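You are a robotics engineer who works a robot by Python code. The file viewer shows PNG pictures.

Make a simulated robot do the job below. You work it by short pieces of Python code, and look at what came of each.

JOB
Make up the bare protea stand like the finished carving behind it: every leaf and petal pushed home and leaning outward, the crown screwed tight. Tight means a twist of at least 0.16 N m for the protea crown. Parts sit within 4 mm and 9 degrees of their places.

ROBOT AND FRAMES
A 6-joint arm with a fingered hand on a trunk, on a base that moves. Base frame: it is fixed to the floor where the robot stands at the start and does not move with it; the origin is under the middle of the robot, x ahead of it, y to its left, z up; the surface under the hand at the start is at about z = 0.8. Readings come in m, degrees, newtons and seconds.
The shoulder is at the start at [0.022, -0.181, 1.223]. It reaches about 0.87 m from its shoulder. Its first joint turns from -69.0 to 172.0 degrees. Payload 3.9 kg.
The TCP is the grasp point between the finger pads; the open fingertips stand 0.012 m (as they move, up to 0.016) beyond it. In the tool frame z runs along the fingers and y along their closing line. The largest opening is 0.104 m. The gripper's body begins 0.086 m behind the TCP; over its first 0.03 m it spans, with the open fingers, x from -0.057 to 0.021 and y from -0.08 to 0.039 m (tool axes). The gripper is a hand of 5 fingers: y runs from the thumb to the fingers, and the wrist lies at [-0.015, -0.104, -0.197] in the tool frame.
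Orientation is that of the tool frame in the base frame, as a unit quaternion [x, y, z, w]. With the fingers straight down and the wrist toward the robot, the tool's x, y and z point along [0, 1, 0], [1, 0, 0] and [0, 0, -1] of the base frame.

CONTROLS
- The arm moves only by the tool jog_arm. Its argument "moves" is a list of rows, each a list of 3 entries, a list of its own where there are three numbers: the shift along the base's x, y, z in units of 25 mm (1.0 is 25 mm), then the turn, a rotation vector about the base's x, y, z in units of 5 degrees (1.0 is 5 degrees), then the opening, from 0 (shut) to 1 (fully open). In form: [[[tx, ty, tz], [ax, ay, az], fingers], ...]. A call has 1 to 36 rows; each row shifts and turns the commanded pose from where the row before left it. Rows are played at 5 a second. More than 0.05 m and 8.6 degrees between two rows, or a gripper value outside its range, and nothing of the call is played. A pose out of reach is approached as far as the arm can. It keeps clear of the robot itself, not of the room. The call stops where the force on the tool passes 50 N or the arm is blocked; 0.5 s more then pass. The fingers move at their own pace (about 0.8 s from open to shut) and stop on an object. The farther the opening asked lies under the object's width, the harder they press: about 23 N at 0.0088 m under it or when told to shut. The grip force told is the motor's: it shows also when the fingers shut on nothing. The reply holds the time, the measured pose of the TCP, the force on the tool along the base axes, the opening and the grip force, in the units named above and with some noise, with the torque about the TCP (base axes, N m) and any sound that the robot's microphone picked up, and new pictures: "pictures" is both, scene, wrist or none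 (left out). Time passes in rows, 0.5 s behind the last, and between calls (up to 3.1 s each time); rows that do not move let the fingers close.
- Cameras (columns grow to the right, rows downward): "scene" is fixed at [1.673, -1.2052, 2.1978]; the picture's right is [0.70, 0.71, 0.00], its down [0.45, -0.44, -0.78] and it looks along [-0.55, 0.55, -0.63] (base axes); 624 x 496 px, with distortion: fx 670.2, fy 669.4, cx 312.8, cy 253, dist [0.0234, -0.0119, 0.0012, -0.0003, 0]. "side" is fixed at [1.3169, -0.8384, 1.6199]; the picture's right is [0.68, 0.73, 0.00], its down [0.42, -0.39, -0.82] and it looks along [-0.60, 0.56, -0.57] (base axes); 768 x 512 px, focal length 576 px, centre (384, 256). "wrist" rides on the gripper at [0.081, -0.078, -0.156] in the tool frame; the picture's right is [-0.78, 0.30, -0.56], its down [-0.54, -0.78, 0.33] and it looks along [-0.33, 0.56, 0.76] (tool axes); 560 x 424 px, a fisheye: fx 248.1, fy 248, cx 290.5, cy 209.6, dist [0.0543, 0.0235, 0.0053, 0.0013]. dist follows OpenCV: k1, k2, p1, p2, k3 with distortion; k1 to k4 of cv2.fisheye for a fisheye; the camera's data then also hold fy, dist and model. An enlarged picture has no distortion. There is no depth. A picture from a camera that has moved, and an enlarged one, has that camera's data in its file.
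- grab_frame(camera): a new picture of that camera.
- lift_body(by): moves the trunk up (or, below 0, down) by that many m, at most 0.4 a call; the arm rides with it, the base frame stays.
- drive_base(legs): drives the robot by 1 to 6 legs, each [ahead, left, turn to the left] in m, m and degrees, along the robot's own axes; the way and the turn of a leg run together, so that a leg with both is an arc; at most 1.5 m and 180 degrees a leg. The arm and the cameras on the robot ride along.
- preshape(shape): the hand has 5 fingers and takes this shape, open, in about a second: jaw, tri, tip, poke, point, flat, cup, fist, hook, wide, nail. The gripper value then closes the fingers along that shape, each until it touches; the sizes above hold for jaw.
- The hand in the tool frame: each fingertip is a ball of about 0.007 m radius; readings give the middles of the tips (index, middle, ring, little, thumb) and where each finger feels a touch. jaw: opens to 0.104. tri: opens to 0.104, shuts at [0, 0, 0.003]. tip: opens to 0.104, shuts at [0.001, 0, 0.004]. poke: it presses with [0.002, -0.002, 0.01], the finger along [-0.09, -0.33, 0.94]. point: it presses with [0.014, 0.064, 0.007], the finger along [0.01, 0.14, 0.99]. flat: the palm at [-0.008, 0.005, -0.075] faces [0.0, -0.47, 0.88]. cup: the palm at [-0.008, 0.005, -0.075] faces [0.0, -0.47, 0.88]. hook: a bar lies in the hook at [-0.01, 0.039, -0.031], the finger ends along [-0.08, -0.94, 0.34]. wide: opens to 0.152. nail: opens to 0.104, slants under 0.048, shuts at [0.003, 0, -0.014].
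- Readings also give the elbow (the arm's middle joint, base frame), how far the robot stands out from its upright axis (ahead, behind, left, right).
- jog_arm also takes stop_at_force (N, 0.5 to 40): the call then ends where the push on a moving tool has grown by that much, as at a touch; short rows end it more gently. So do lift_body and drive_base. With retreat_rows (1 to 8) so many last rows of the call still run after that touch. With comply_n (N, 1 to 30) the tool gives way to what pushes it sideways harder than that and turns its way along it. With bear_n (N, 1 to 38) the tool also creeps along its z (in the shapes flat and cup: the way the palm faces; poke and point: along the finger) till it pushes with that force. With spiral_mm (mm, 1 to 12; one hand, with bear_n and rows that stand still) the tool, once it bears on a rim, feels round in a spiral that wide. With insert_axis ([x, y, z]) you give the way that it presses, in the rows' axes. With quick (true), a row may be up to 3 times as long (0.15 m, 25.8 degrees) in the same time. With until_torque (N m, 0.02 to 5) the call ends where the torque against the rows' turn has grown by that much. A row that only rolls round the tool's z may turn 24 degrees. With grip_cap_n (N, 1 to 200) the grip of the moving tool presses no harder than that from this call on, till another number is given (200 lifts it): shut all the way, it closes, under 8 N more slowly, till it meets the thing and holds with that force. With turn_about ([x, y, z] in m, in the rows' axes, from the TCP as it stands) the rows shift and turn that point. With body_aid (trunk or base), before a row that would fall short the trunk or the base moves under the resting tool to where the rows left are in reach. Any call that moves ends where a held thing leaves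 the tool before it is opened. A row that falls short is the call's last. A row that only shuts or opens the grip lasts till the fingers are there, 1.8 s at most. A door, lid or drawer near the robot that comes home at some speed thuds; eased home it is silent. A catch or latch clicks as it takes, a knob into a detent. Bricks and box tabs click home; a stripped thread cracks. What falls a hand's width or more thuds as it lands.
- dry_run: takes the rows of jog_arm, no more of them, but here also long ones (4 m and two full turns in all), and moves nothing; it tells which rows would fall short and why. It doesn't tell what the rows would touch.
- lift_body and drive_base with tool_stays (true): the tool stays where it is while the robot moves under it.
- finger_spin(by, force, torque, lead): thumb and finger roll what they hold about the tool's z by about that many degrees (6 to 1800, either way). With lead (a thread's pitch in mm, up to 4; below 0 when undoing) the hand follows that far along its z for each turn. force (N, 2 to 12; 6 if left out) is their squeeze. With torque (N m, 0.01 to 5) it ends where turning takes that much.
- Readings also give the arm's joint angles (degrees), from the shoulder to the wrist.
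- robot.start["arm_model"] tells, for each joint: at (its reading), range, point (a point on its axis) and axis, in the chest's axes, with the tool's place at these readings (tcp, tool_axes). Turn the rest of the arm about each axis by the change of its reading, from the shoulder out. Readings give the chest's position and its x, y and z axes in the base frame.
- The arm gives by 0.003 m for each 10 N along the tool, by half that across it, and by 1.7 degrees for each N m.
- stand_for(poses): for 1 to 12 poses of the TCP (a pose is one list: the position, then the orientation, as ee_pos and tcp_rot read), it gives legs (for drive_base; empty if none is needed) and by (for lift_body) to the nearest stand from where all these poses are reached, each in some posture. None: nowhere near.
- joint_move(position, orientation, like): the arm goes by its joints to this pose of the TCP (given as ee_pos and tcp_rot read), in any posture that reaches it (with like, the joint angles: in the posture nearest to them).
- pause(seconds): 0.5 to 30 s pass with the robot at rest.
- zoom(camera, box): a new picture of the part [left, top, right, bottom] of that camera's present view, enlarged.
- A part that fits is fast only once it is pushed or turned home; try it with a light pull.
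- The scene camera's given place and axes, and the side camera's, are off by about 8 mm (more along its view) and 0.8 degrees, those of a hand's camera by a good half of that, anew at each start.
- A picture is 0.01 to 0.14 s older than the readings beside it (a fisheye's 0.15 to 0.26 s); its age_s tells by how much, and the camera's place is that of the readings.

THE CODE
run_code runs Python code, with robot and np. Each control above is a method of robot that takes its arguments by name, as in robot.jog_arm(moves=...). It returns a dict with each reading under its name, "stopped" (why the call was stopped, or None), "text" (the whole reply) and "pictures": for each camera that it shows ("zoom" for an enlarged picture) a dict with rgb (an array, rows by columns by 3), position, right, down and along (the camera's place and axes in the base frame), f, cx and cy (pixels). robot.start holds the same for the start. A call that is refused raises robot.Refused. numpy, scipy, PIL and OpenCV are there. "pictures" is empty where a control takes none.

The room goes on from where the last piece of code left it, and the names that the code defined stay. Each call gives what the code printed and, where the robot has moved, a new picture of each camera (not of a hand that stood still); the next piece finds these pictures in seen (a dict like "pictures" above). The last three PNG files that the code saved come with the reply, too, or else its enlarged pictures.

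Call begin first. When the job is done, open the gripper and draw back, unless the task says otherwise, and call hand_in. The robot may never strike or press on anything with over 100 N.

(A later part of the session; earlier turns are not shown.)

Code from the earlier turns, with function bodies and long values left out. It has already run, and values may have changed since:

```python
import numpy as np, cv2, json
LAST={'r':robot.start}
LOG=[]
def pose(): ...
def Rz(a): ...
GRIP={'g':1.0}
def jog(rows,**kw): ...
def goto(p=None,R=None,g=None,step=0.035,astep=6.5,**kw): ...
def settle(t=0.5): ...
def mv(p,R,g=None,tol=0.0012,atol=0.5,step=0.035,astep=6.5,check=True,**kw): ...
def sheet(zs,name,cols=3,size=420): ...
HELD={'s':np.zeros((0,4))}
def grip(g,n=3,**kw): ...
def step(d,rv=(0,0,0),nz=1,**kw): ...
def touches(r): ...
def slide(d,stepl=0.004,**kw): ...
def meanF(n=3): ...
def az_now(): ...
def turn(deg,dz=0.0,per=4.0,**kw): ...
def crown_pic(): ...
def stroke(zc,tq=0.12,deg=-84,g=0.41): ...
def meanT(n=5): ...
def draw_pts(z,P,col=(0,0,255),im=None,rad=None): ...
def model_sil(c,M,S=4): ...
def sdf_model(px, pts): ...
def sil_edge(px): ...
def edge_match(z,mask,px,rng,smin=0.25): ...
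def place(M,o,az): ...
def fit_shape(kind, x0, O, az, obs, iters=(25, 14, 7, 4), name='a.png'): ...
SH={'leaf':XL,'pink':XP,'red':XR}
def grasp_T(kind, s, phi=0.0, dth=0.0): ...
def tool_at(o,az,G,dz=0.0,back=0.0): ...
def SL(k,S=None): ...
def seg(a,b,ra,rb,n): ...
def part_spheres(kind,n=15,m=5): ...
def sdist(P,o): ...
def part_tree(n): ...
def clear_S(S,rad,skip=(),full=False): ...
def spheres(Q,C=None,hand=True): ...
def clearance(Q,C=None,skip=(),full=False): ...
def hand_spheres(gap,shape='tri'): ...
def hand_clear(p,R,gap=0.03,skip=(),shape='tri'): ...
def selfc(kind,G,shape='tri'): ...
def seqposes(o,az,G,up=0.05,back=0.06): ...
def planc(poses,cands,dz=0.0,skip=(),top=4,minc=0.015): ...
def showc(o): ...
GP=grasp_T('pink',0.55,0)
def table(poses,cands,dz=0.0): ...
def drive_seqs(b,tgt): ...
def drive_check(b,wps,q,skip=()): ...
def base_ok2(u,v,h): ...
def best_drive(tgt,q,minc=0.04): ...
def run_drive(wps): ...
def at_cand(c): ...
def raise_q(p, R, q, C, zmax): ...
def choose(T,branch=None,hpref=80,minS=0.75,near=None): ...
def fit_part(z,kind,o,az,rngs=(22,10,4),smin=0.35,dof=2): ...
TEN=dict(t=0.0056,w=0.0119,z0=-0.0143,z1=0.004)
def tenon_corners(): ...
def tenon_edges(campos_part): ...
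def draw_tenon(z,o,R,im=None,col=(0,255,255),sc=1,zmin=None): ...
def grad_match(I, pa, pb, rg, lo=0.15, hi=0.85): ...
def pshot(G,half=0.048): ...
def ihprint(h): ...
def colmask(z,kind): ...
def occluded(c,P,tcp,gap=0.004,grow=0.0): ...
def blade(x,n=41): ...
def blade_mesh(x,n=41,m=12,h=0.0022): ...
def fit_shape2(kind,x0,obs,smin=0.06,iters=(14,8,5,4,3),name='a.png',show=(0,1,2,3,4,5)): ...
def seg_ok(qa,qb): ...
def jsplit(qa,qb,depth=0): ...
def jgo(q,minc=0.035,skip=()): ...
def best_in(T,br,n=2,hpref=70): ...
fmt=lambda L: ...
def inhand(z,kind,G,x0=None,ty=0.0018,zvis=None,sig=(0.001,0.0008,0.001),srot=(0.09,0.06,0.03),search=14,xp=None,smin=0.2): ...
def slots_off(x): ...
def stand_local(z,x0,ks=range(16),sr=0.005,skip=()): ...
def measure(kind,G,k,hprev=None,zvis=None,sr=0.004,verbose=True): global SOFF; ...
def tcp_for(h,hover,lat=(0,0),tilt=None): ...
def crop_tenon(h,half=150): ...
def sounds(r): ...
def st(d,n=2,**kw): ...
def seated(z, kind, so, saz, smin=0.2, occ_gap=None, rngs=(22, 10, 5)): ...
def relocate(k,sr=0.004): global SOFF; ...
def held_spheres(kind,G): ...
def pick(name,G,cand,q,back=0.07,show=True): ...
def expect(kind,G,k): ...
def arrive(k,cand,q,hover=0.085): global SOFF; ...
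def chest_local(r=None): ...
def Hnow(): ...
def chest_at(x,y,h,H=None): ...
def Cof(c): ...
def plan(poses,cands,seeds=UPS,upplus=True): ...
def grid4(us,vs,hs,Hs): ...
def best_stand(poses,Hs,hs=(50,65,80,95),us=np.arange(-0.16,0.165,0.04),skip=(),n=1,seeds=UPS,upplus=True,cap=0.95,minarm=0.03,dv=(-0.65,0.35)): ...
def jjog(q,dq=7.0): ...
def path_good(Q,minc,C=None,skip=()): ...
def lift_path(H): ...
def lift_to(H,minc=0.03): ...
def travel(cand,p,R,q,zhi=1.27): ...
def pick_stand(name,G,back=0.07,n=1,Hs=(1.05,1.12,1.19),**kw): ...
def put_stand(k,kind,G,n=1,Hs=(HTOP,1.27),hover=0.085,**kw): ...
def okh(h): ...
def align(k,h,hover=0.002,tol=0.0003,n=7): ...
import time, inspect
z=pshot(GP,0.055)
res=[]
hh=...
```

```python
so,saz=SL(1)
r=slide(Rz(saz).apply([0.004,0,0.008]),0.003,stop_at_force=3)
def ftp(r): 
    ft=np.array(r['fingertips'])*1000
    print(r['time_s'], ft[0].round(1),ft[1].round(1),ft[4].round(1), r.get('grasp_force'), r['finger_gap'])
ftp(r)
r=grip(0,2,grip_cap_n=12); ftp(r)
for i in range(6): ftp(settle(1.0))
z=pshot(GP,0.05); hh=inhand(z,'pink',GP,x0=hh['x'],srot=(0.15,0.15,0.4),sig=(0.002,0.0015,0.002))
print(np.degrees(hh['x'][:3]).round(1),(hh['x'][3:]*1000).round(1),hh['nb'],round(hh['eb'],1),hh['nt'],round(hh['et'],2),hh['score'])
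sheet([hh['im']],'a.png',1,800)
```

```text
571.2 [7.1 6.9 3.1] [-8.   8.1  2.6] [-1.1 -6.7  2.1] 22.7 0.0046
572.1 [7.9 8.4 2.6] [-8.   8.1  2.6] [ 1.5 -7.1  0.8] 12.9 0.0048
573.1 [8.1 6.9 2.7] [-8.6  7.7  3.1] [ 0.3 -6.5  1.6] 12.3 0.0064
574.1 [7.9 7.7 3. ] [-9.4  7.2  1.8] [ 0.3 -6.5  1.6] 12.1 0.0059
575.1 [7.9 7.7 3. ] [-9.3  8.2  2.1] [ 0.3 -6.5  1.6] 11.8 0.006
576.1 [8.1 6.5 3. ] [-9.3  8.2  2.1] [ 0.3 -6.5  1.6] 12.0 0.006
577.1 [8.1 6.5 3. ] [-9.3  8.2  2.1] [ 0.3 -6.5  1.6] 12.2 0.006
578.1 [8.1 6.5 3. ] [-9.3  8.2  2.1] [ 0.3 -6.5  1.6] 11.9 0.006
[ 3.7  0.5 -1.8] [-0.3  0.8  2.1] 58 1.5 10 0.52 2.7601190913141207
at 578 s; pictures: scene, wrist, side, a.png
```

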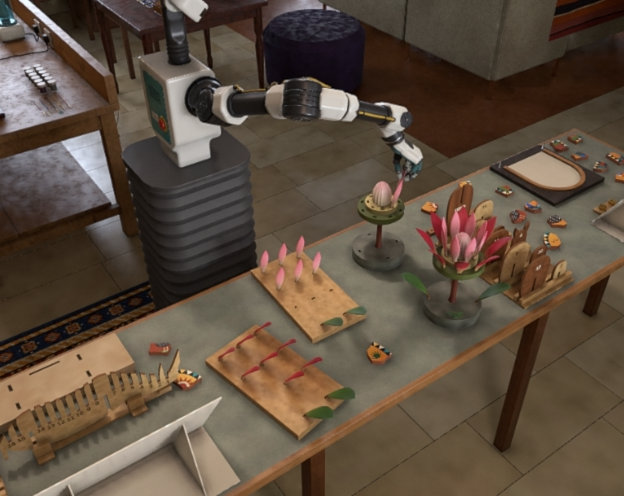

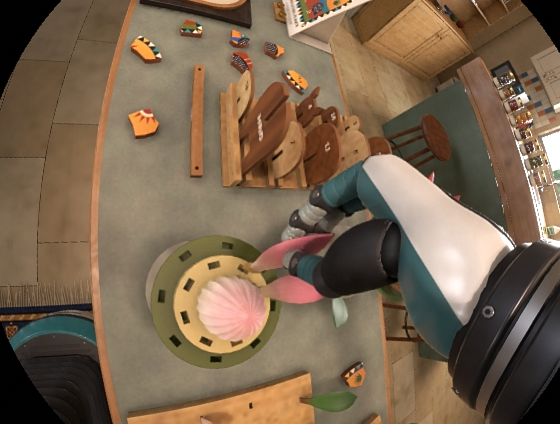

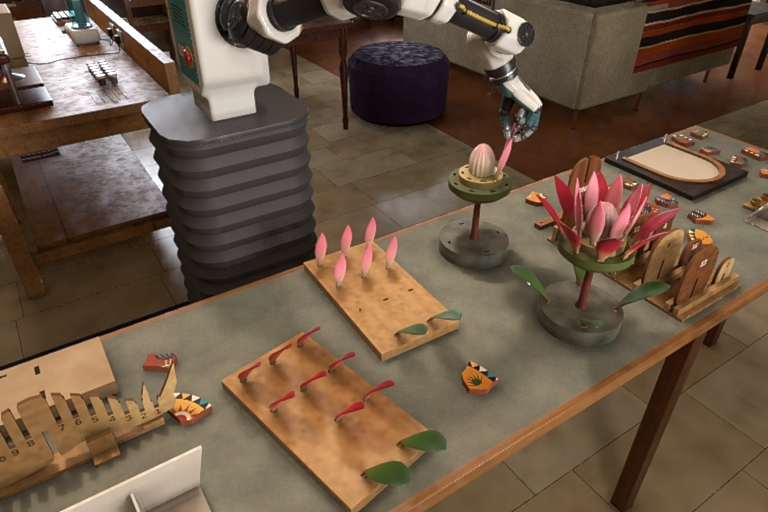

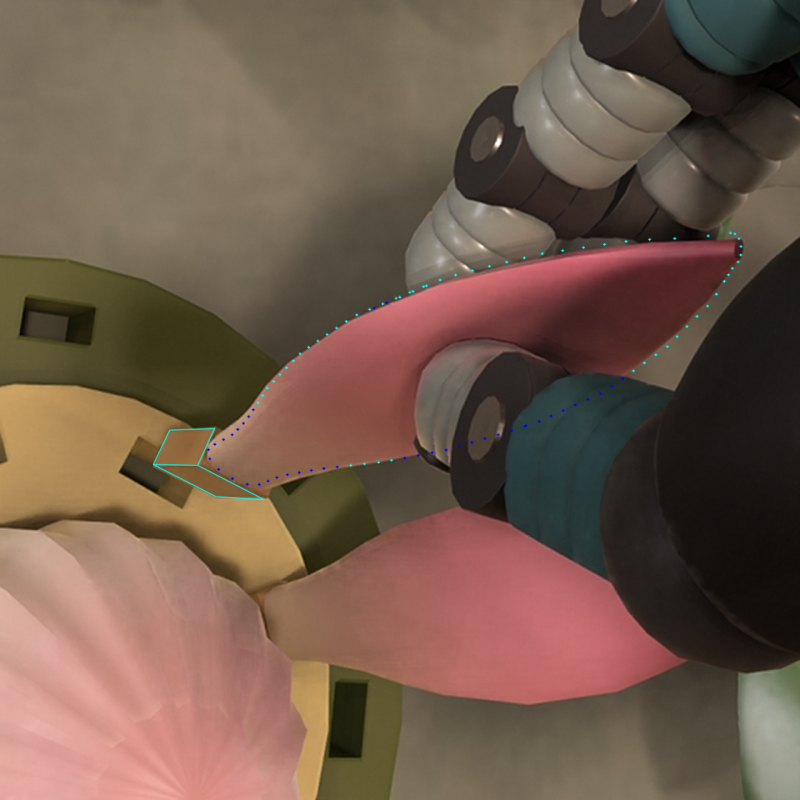

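```python
def ih(z,kind,G,x0=None,zvis=None,**kw): return inhand(z,kind,G,x0=x0,zvis=zvis,srot=(0.12,0.10,0.2),sig=(0.0015,0.001,0.0018),xp=[0.05,0,0,0,0.001,0.001],**kw)
def tb(hh): 
    o_,R_=hh['T']; return (o_+R_.apply([0,0,TEN['z0']]))*1000
for i in range(6):
    r=settle(1.5); z=pshot(GP,0.05); hh=ih(z,'pink',GP,hh['x'])
    print(np.degrees(hh['x'][:3]).round(1),(hh['x'][3:]*1000).round(1),hh['nb'],round(hh['eb'],1),hh['nt'],round(hh['et'],2),tb(hh).round(1)); ftp(r)
```

```text
[ 3.7  0.4 -1.8] [-0.3  0.8  2.1] 59 1.4 10 0.55 [ 0.2 -3.8 80.6]
579.6 [8.1 6.5 3. ] [-9.3  8.2  2.1] [ 0.3 -6.5  1.6] 12.1 0.006
[ 5.6  1.  -2.4] [-0.   1.2  2.5] 55 1.5 10 0.69 [ 1.2 -5.9 80.8]
581.1 [7.8 7.9 3.3] [-9.3  7.5  2. ] [ 0.3 -6.5  1.6] 12.2 0.0052
[ 5.2  0.4 -2.4] [-0.1  1.3  2.5] 55 1.5 10 0.57 [ 0.3 -5.4 80.8]
582.6 [7.8 7.9 3.3] [-9.3  7.5  2. ] [ 0.3 -6.5  1.6] 11.3 0.0052
[ 5.8  1.8 -1.7] [0.1 1.1 2.6] 57 1.4 10 0.53 [ 2.4 -6.3 80.8]
584.1 [7.8 7.9 3.3] [-9.3  7.5  2. ] [ 0.3 -6.5  1.6] 12.3 0.0049
[ 5.8  1.8 -1.8] [0.  1.2 2.5] 59 1.6 10 0.54 [ 2.3 -6.3 80.8]
585.6 [7.8 7.9 3.3] [-9.3  7.5  2. ] [ 0.3 -6.5  1.6] 11.7 0.0049
[ 5.2  0.5 -0.8] [0.1 1.1 2.4] 55 1.6 10 0.45 [ 0.8 -5.4 80.7]
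587.1 [7.8 7.9 3.3] [-9.3  7.5  2. ] [ 0.3 -6.5  1.6] 11.5 0.005
at 587 s; pictures: scene, wrist, side, 729_zoom.png, 731_zoom.png, 733_zoom.png
```

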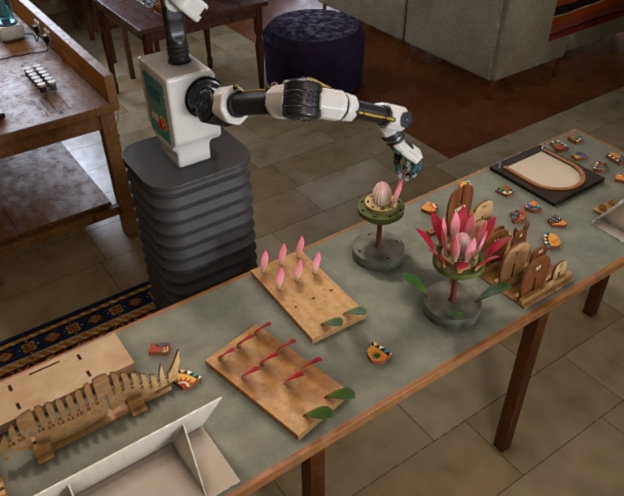

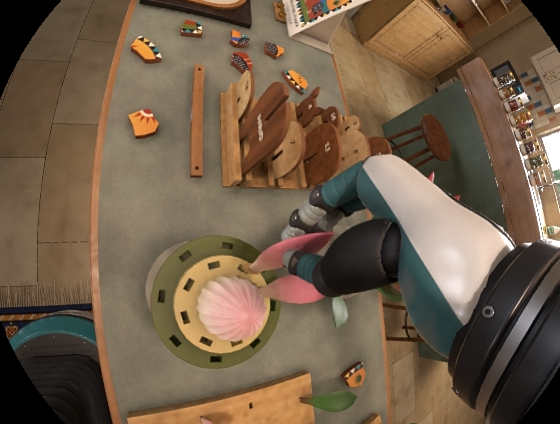

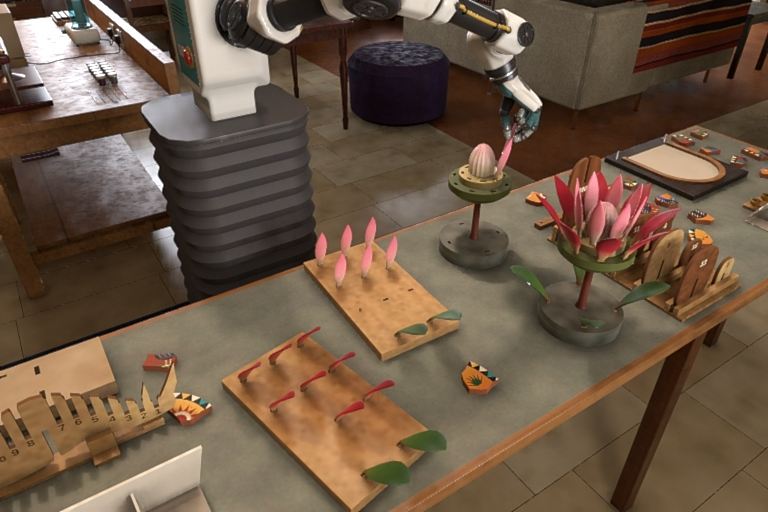

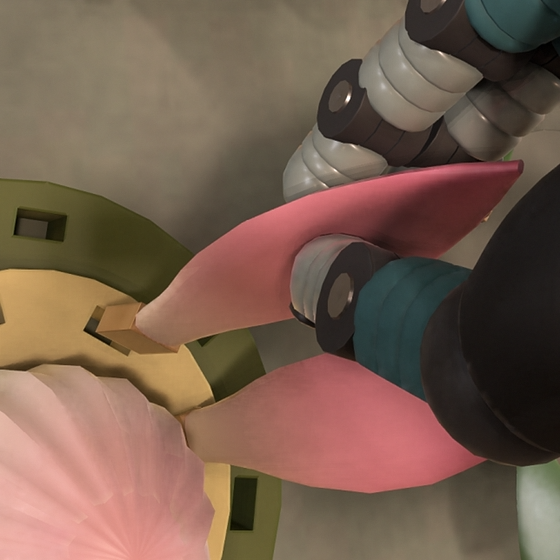

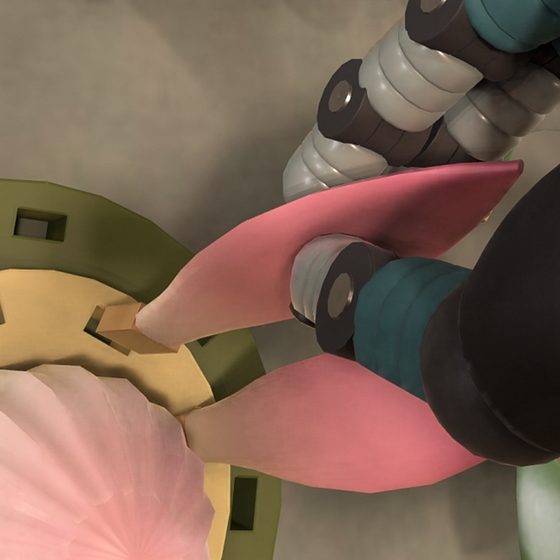

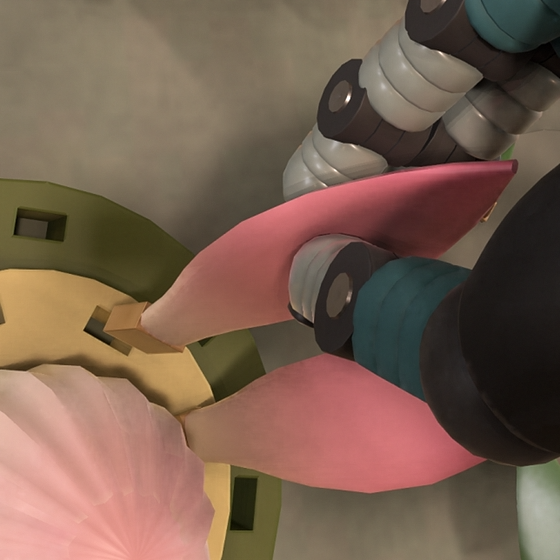

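```python
r=grip(0,2,grip_cap_n=6); ftp(r)
for i in range(7):
    r=settle(1.0); z=pshot(GP,0.05); hh=ih(z,'pink',GP,hh['x'])
    print(np.degrees(hh['x'][:3]).round(1),(hh['x'][3:]*1000).round(1),hh['nb'],round(hh['eb'],1),hh['nt'],round(hh['et'],2),tb(hh).round(1),r['grasp_force'],r['finger_gap'])
ftp(r); sheet([hh['im']],'a.png',1,600)
```

```text
588.0 [8.3 7.9 2.9] [-9.3  7.5  2. ] [ 0.  -8.4  3.3] 6.0 0.0039
[ 3.5  1.4 -0.8] [0.4 0.8 2.7] 59 1.4 10 0.82 [ 2.2 -3.7 81.2] 5.7 0.0035
[ 3.6  1.4 -0.8] [0.4 0.8 2.7] 59 1.4 10 0.84 [ 2.2 -3.7 81.2] 6.0 0.0035
[ 3.6  1.4 -0.8] [0.4 0.8 2.7] 60 1.4 10 0.8 [ 2.2 -3.7 81.2] 6.3 0.0035
[ 3.6  1.4 -0.7] [0.4 0.8 2.7] 58 1.4 10 0.83 [ 2.1 -3.7 81.2] 6.3 0.0035
[ 3.6  1.4 -0.8] [0.4 0.8 2.8] 59 1.4 10 0.85 [ 2.2 -3.7 81.2] 5.6 0.0035
[ 3.6  1.4 -0.8] [0.4 0.9 2.7] 61 1.5 10 0.82 [ 2.2 -3.7 81.2] 5.7 0.0035
[ 3.6  1.4 -0.8] [0.4 0.8 2.7] 58 1.4 10 0.82 [ 2.2 -3.7 81.2] 5.9 0.0046
595.0 [8.7 9.5 3.7] [-9.3  7.5  2. ] [-0.2 -7.2  2.1] 5.9 0.0046
at 595 s; pictures: scene, wrist, side, a.png
```

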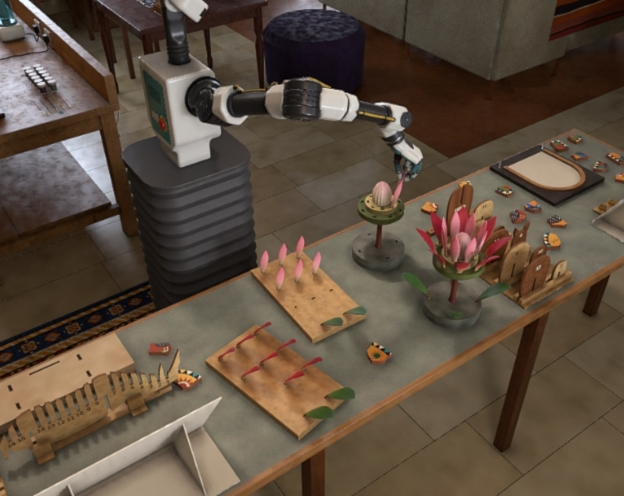

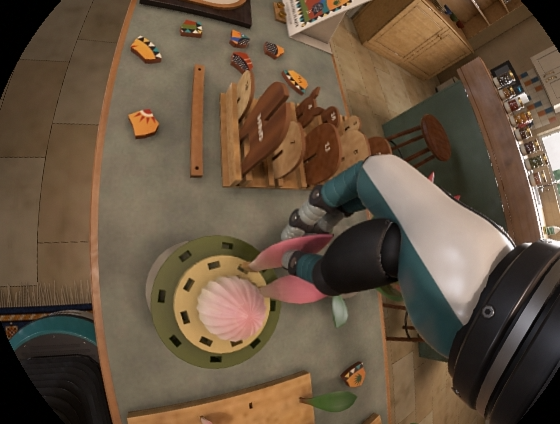

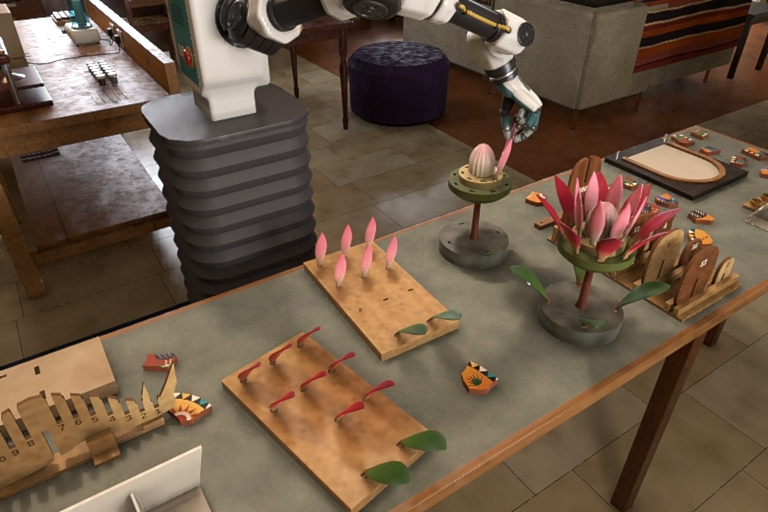

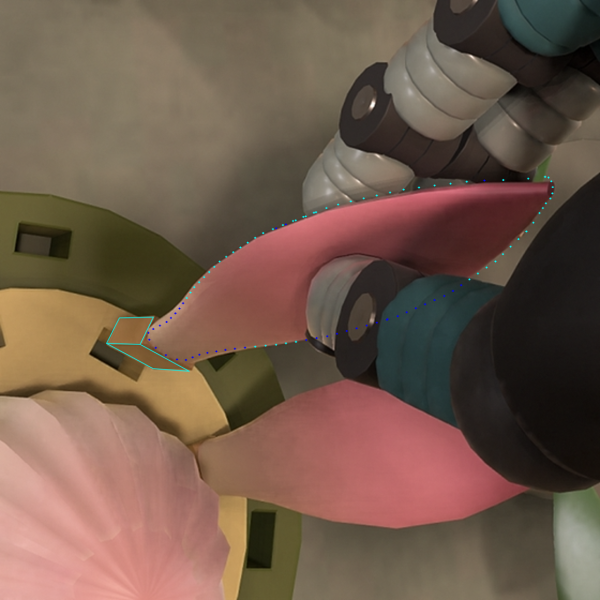

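```python
src=inspect.getsource(measure).replace("h=inhand(z,kind,G,x0=None if hprev is None else hprev['x'],zvis=zvis)","h=ih(z,kind,G,x0=None if hprev is None else hprev['x'],zvis=zvis)")
exec(src)
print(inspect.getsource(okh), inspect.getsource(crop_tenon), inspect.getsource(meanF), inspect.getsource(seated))
h=measure('pink',GP,1,hh)
h,cr,ok=align(1,h,tol=0.0004,n=5); print(ok)
sheet(cr,'a.png',3,420)
```

```text
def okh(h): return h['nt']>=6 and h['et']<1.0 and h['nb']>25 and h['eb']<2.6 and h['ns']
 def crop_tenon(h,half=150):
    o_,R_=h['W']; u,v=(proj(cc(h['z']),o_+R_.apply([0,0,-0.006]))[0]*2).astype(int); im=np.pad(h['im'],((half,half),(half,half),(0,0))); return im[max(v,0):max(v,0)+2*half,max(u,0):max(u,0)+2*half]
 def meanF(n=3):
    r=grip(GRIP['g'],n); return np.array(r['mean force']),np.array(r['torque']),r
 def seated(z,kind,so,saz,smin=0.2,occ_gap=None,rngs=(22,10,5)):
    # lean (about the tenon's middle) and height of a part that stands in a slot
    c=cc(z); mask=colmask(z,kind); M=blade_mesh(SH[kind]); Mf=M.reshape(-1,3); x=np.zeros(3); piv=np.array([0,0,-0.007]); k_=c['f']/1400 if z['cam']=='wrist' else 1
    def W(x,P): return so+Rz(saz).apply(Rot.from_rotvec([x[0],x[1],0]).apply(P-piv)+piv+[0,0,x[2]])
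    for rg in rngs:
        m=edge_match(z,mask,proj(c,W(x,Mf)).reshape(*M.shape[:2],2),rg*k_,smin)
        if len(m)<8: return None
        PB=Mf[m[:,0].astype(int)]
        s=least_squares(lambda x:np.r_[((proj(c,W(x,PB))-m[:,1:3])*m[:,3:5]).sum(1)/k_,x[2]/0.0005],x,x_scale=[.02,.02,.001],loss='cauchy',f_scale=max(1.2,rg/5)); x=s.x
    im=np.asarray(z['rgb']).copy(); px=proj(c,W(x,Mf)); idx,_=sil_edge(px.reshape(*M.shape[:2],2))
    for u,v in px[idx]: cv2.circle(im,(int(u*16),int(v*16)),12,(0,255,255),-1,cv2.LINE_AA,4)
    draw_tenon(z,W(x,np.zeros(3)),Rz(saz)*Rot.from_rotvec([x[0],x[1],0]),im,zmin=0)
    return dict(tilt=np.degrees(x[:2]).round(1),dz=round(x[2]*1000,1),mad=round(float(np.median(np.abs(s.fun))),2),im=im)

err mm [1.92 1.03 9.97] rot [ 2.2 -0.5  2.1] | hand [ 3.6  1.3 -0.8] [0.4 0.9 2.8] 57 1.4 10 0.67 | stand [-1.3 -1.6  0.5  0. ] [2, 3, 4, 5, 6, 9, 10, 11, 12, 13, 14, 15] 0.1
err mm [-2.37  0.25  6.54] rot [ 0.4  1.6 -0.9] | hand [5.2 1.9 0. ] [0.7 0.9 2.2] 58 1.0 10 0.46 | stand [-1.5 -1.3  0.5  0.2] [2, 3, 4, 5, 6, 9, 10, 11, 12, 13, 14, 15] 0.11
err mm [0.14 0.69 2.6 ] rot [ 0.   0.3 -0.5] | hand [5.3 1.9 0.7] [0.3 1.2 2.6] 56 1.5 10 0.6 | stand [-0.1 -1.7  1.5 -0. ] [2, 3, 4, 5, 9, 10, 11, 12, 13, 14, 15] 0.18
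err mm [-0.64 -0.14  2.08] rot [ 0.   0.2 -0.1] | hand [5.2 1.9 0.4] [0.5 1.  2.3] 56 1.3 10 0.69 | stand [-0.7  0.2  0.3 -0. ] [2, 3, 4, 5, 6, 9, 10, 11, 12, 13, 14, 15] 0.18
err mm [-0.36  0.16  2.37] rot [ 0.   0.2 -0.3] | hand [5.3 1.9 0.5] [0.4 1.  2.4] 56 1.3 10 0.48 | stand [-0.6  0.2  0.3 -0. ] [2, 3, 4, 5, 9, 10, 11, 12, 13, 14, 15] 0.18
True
at 601 s; pictures: scene, wrist, side, a.png
```

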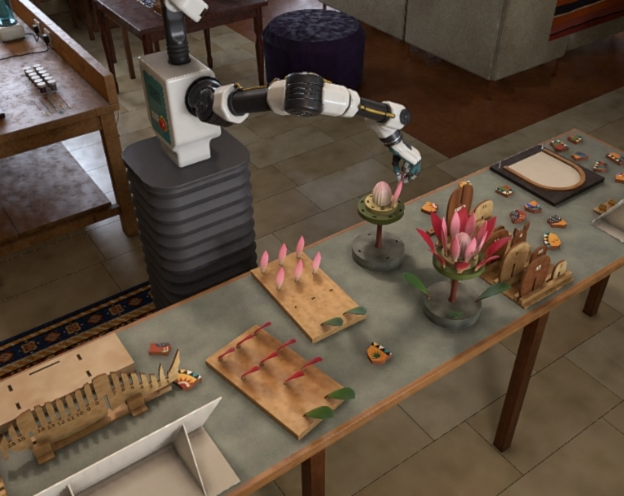

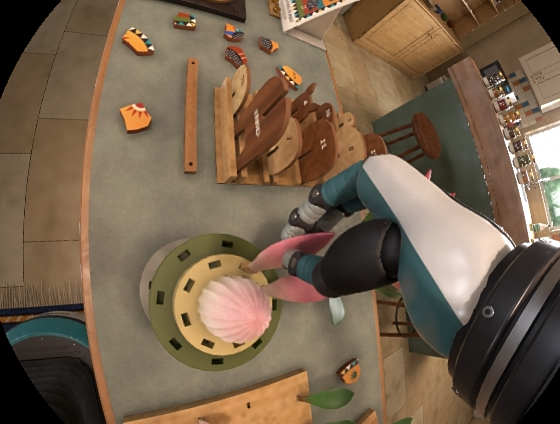

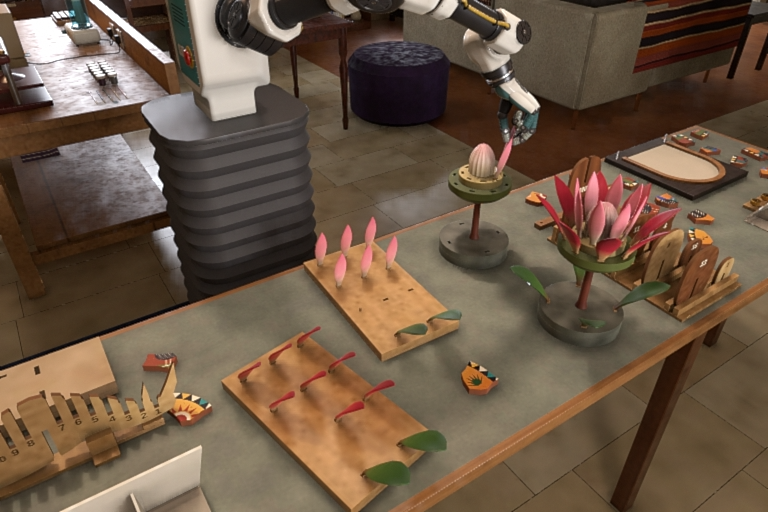

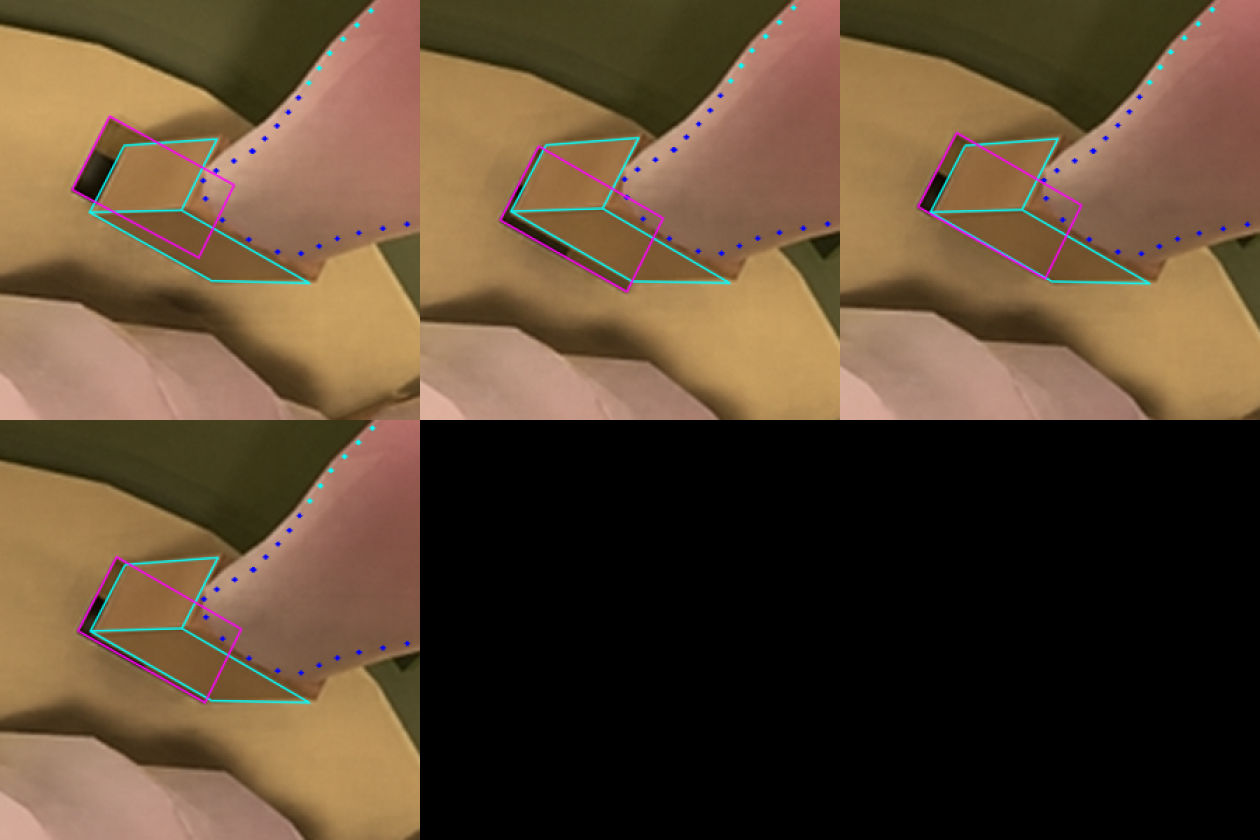

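```python
F0,_,_=meanF(3); z0=pose()[0][2]
r=slide([0,0,-0.0065],0.001,stop_at_force=2.0); F,Tq,r2=meanF(3)
print(r['stopped'],(z0-pose()[0][2])*1000,(F-F0).round(2))
z=pshot(GP,0.05); im=np.asarray(z['rgb']); 
hz=ih(z,'pink',GP,h['x'],zvis=TEN['z0']+0.005); print(np.degrees(hz['x'][:3]).round(1),(hz['x'][3:]*1000).round(1))
sheet([crop_tenon(hz),im],'a.png',2,560)
```

```text
STOPPED stopped in row 6: the force on the tool changed by as much as was asked; the commanded pose now lies on the row's line, as far along as the tool got
stopped in row 6: the force on the tool changed by as much as was asked; the commanded pose now lies on the row's line, as far along as the tool got 4.0000000000000036 [-0.07  0.42  0.57]
[ 5.4  0.9 -0.6] [0.2 0.7 1.8]
at 604 s; pictures: scene, wrist, side, a.png
```

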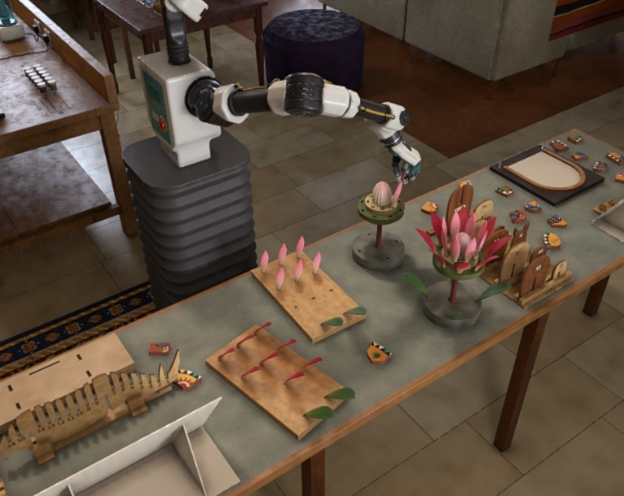

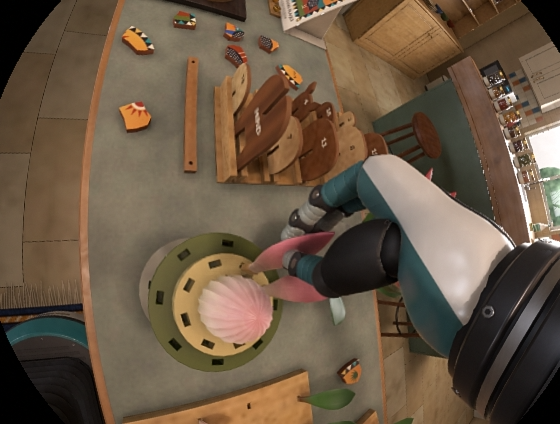

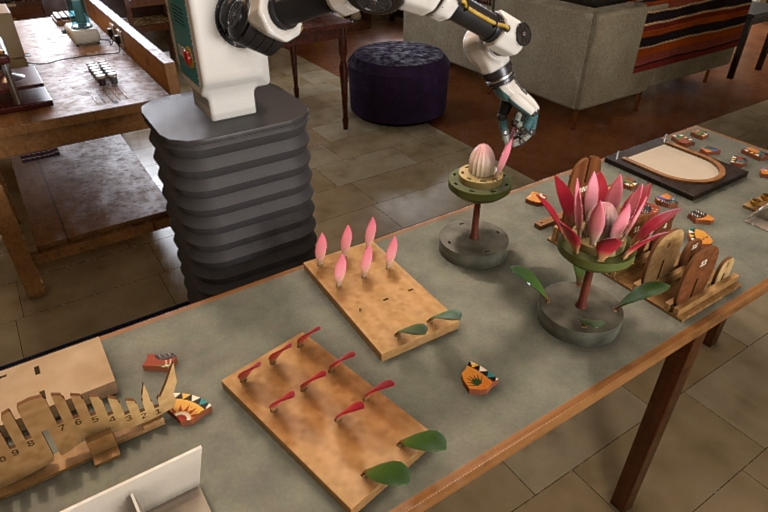

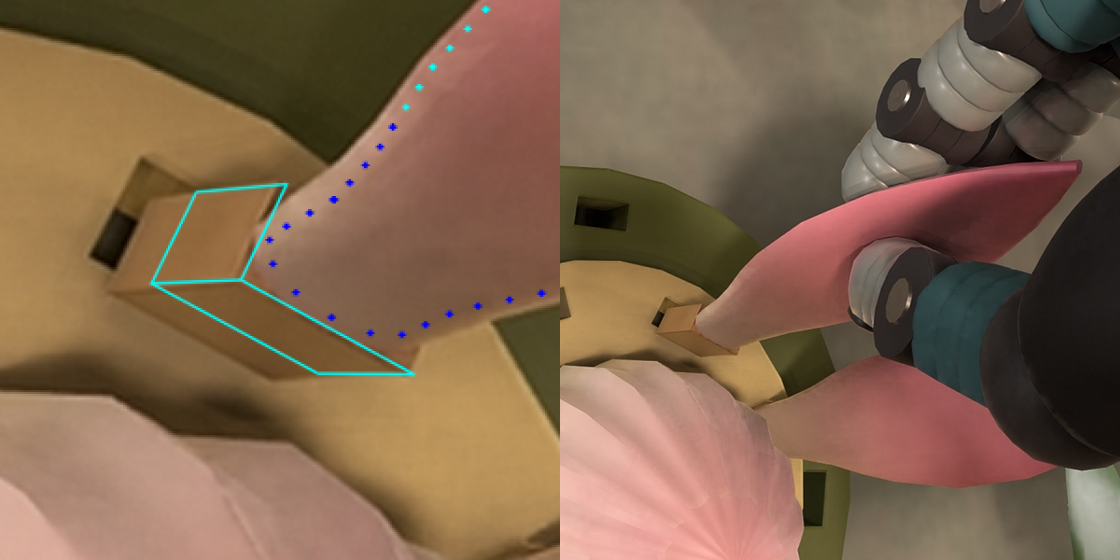

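```python
for l in LOG[-8:]: print(l['time_s'],(Rz(h['slot'][1]).inv().apply(np.array(l['ee_pos'])-h['slot'][0])*1000).round(1),l['ft_force'],l.get('mean force'))
print(tb(h).round(1))
h2=measure('pink',GP,1,h); print(tb(h2).round(1))
print(h['z']['position'],h2['z']['position'])
sheet([crop_tenon(h),crop_tenon(h2)],'a.png',2,560)
```

```text
598.7 [15.5 -1.2 83.3] [0.9, 0.4, 0.1] [0.3, -0.09, -0.32]
599.2 [15.9 -0.4 81.4] [-0.1, -0.7, 0.1] None
599.7 [15.7 -0.5 81.3] [-0.1, 0.8, -0.3] [-0.75, -0.16, 0.0]
600.2 [15.8 -0.4 81.4] [-0.7, 0.3, -0.3] None
600.7 [16.1 -0.3 81.7] [0.3, 0.5, 0.2] [-0.08, -0.28, -0.25]
601.4 [16.1 -0.3 81.6] [0.5, -0.1, -0.2] [-0.04, 0.04, 0.15]
603.1 [16.  -0.3 78.7] [-0.6, -0.2, 0.5] None
603.7 [15.2 -1.6 77.6] [0.5, -0.8, 1.2] [-0.11, 0.46, 0.72]
[ 3.  -5.7 80.8]
err mm [-1.52 -1.53 -0.55] rot [-0.1  0.8  0.8] | hand [ 5.9  1.5 -0.6] [0.2 0.8 2.3] 57 1.2 10 0.51 | stand [-0.8 -0.8 -0.5  0.1] [2, 3, 4, 5, 9, 10, 11, 12, 13, 14, 15] 0.18
[ 2.2 -6.7 80.5]
[0.519  0.204  1.2632] [0.5202 0.2023 1.2612]
at 604 s; pictures: a.png
```

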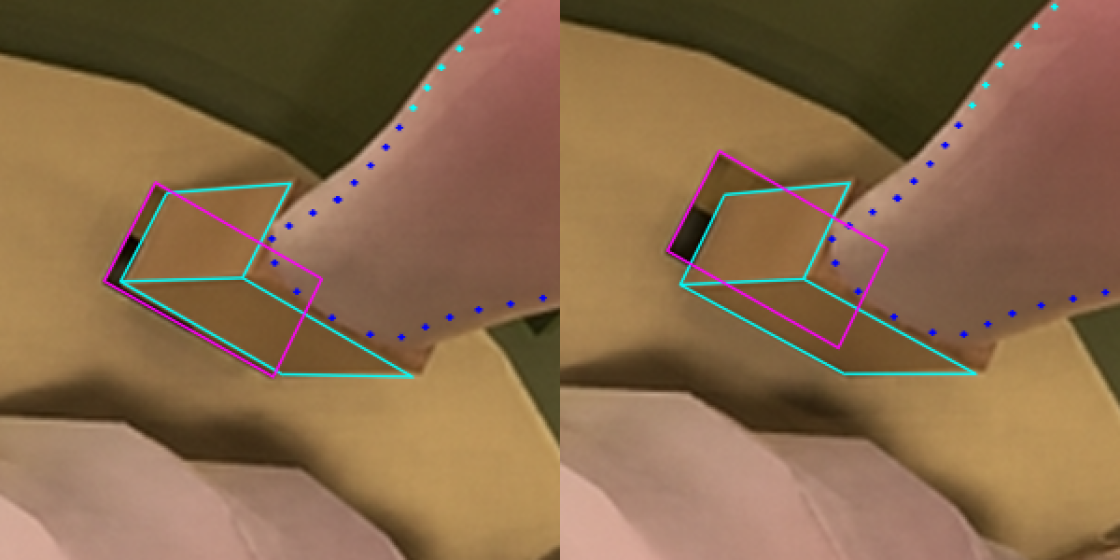

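```python
def aim(k,h,tilt,lat,hover,tol=0.0006,n=4,atol=2.2):
    kind,G=HELD['kind'],HELD['G']; cr=[]; tgt=np.r_[lat,hover]
    if h['err'][2]>0.04:
        p,R=tcp_for(h,h['err'][2],lat,tilt); mv(p,R,step=0.01,astep=3)
        p,R=tcp_for(h,0.025,np.add(lat,(0.0015,0)),tilt); r=slide(p-pose()[0],0.005,stop_at_force=2.5); assert not r['stopped'],'touched'
        settle(); h=measure(kind,G,k,h)
    if h['err'][2]>0.009 or np.abs(h['rot']-tilt).max()>3:
        assert okh(h),'doubtful'
        p,R=tcp_for(h,max(h['err'][2],0.005),lat,tilt); goto(p,R,step=0.004,astep=2)
        if h['err'][2]>0.006:
            p,R=tcp_for(h,0.0055,lat,tilt); r=slide(p-pose()[0],0.004,stop_at_force=2.5); assert not r['stopped'],'touched'
        settle(); h=measure(kind,G,k,h)
    for it in range(n+1):
        cr.append(crop_tenon(h))
        if not okh(h): print('measurement doubtful'); return h,cr,False
        e=h['err']-tgt; ea=np.abs(h['rot']-tilt).max()
        if np.abs(e[:2]).max()<tol*(1+it/8) and -0.001<e[2]<0.0018 and ea<atol: return h,cr,True
        if it==n: break
        if ea>=atol*0.8: p,R=tcp_for(h,hover+0.001,lat,tilt); goto(p,R,step=0.003,astep=1.5)
        else: step(Rz(h['slot'][1]).apply(-e*0.85),nz=0)
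        settle(); h=measure(kind,G,k,h)
    return h,cr,False
step([0,0,0.005],nz=0); settle(); h=measure('pink',GP,1,h2)
TILT=np.array([-4.,8.,0]); LAT=np.array([-0.0012,-0.0012])
h,cr,ok=aim(1,h,TILT,LAT,0.0025); print(ok)
sheet(cr,'a.png',3,420)
```

```text
err mm [-0.74 -1.4   4.37] rot [-0.3  0.2  1. ] | hand [ 5.4  1.3 -0.7] [0.2 0.9 2.5] 56 1.3 10 0.53 | stand [-0.8 -1.6  1.  -0. ] [2, 3, 4, 5, 6, 9, 10, 11, 12, 13, 14, 15] 0.17
err mm [-1.32 -1.9   5.32] rot [-4.2  7.7 -0.1] | hand [ 5.2  1.2 -0.5] [0.4 0.6 2.1] 56 1.2 10 0.46 | stand [-0.8  0.4 -0.4  0. ] [1, 2, 3, 4, 5, 9, 10, 11, 12, 13] 0.07
err mm [ 0.25 -2.12  2.62] rot [-4.9  6.8 -0.9] | hand [4.4 0.9 0.4] [0.4 0.7 2.4] 57 1.1 10 0.43 | stand [-1.5  0.9 -0.2 -0. ] [2, 3, 4, 5, 9, 10, 11, 12, 13] 0.09
err mm [-1.04 -1.51  3.08] rot [-4.7  6.8 -0.3] | hand [ 4.2  0.8 -0.2] [0.7 0.5 2. ] 57 1.2 10 0.45 | stand [-0.8  1.7 -0.4 -0. ] [2, 3, 4, 5, 9, 10, 11, 12, 13] 0.04
True
at 609 s; pictures: scene, wrist, side, a.png
```

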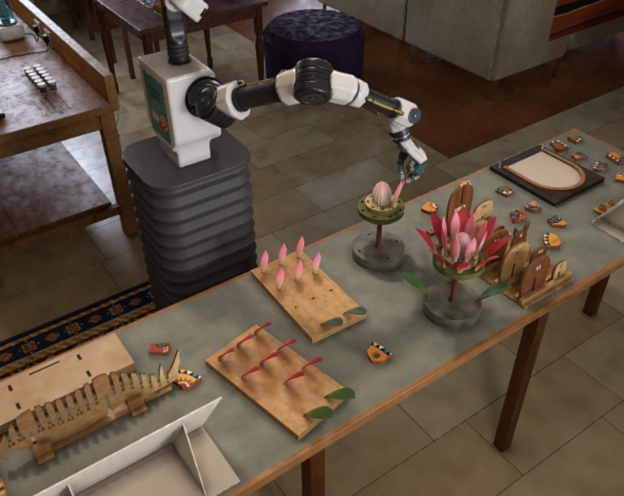

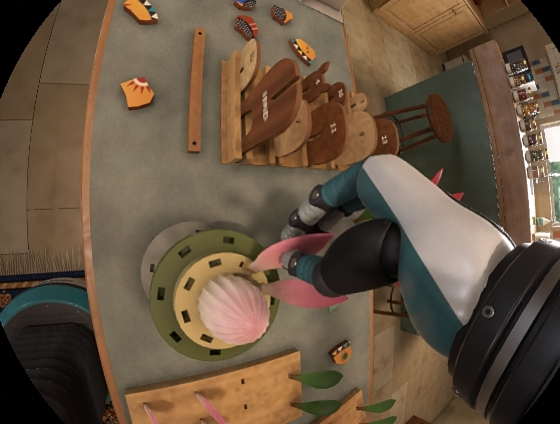

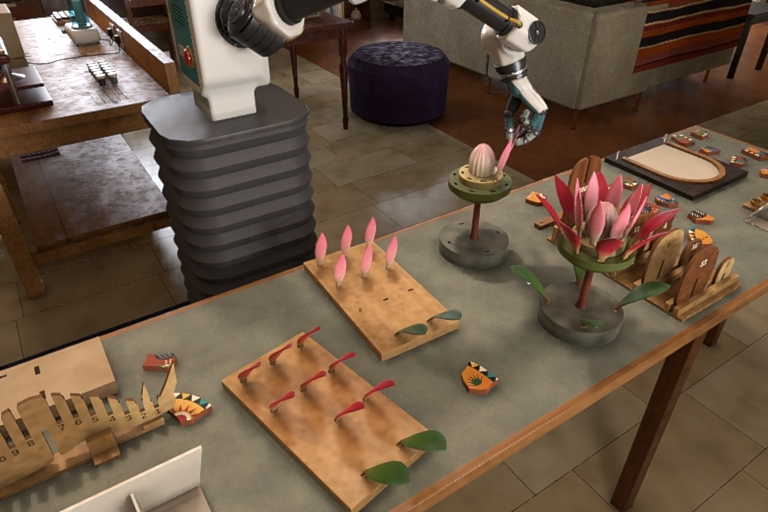

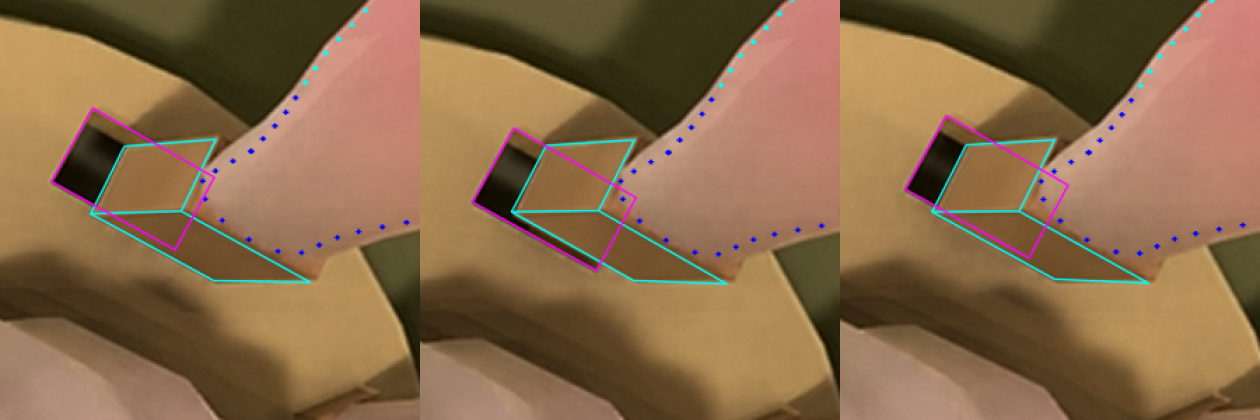

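```python
def path(pts,saz,stepl=0.001,**kw):
    rows=[]
    for d in pts:
        d=Rz(saz).apply(d); n=max(1,int(np.ceil(np.linalg.norm(d)/stepl))); rows+=[[(d/n/0.025).tolist(),[0,0,0],GRIP['g']]]*n
    return jog(rows,**kw)
def scoop(h,sg=(1,1),over=0.0011,zc=-0.0005,fmax=3.5):
    e=h['err']; saz=h['slot'][1]; F0=np.array(LAST['r'].get('mean force',[0,0,0])); p0=pose()[0]
    d1=[0,0,zc-e[2]]; d2=[sg[0]*over-e[0],sg[1]*over-e[1],-0.0009]; d3=[0,0,-0.003]
    r=path([d1,d2,d3],saz,stop_at_force=fmax); r2=settle(); F=Rz(saz).inv().apply(np.array(r2['mean force'])-F0)
    print('  scoop',bool(r['stopped']),(Rz(saz).inv().apply(pose()[0]-p0)*1000).round(1),F.round(1)); return r,F
r,F=scoop(h)
h3=measure('pink',GP,1,h,zvis=TEN['z0']+0.0045)
sheet([crop_tenon(h3),h3['z']],'a.png',2,560)
```

```text
STOPPED stopped in row 11: the force on the tool changed by as much as was asked; the commanded pose now lies on the row's line, as far along as the tool got
  scoop True [ 0.1  2.5 -3.9] [-0.1  0.5 -0. ]
err mm [ 0.74 -2.4  -0.06] rot [-8.7  7.3  0.5] | hand [ 4.8 -3.2 -0. ] [1.3 1.  0.6] 61 1.4 10 0.39 | stand [-0.8 -0.   0.7  0. ] [2, 3, 4, 5, 9, 10, 11, 12, 13] 0.05
at 613 s; pictures: scene, wrist, side, a.png
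```

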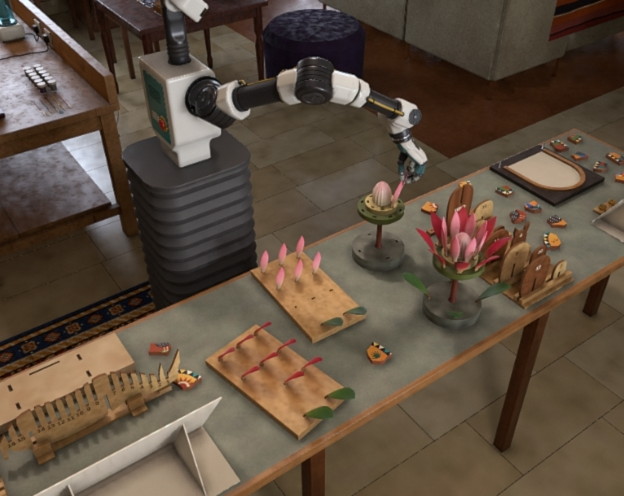

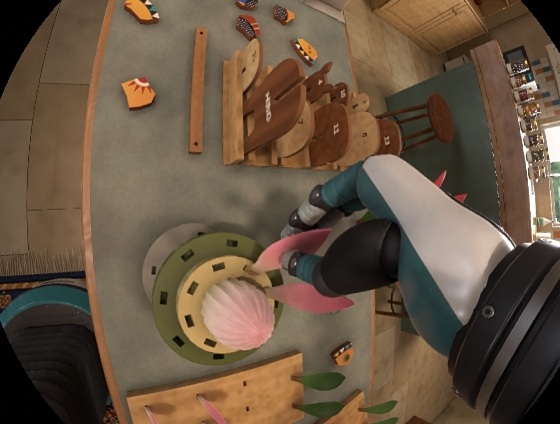

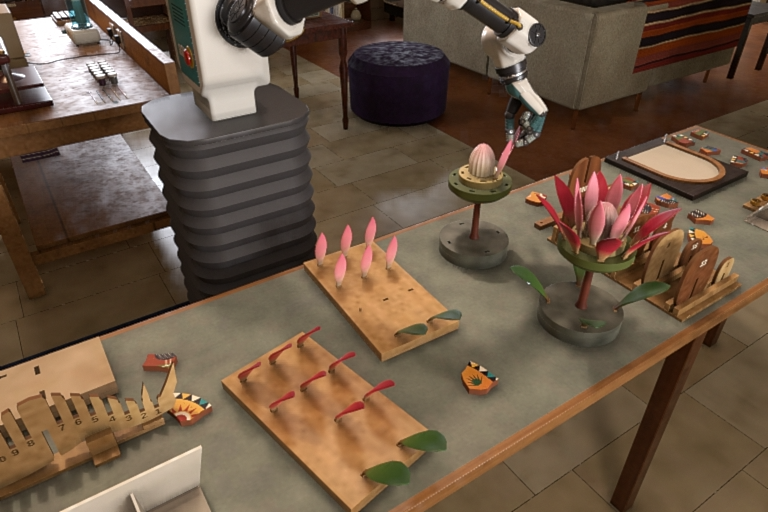

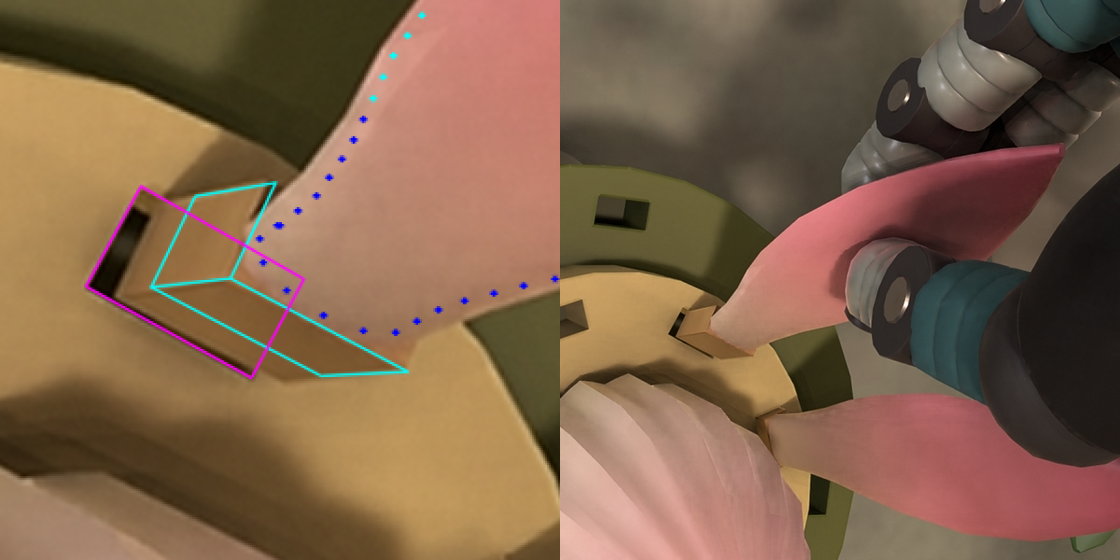

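```python
saz=h['slot'][1]; p0=pose()[0]
r=path([[0.0002,0.0032,0.0001]],saz,stop_at_force=3); r2=settle(); print(r2['mean force'],(Rz(saz).inv().apply(pose()[0]-p0)*1000).round(1))
h4=measure('pink',GP,1,h3,zvis=TEN['z0']+0.002)
sheet([crop_tenon(h4),h4['z']],'a.png',2,560)
```

```text
[0.12, 0.13, 0.01] [ 0.2  3.  -0.6]
err mm [0.03 1.78 0.35] rot [-7.6  7.8  0.8] | hand [ 5.2 -2.2 -0.6] [1.5 1.1 0.8] 58 1.3 10 0.28 | stand [-0.7  0.2 -0.4  0. ] [2, 3, 4, 5, 9, 10, 11, 12, 13] 0.08
at 614 s; pictures: scene, wrist, side, a.png
```

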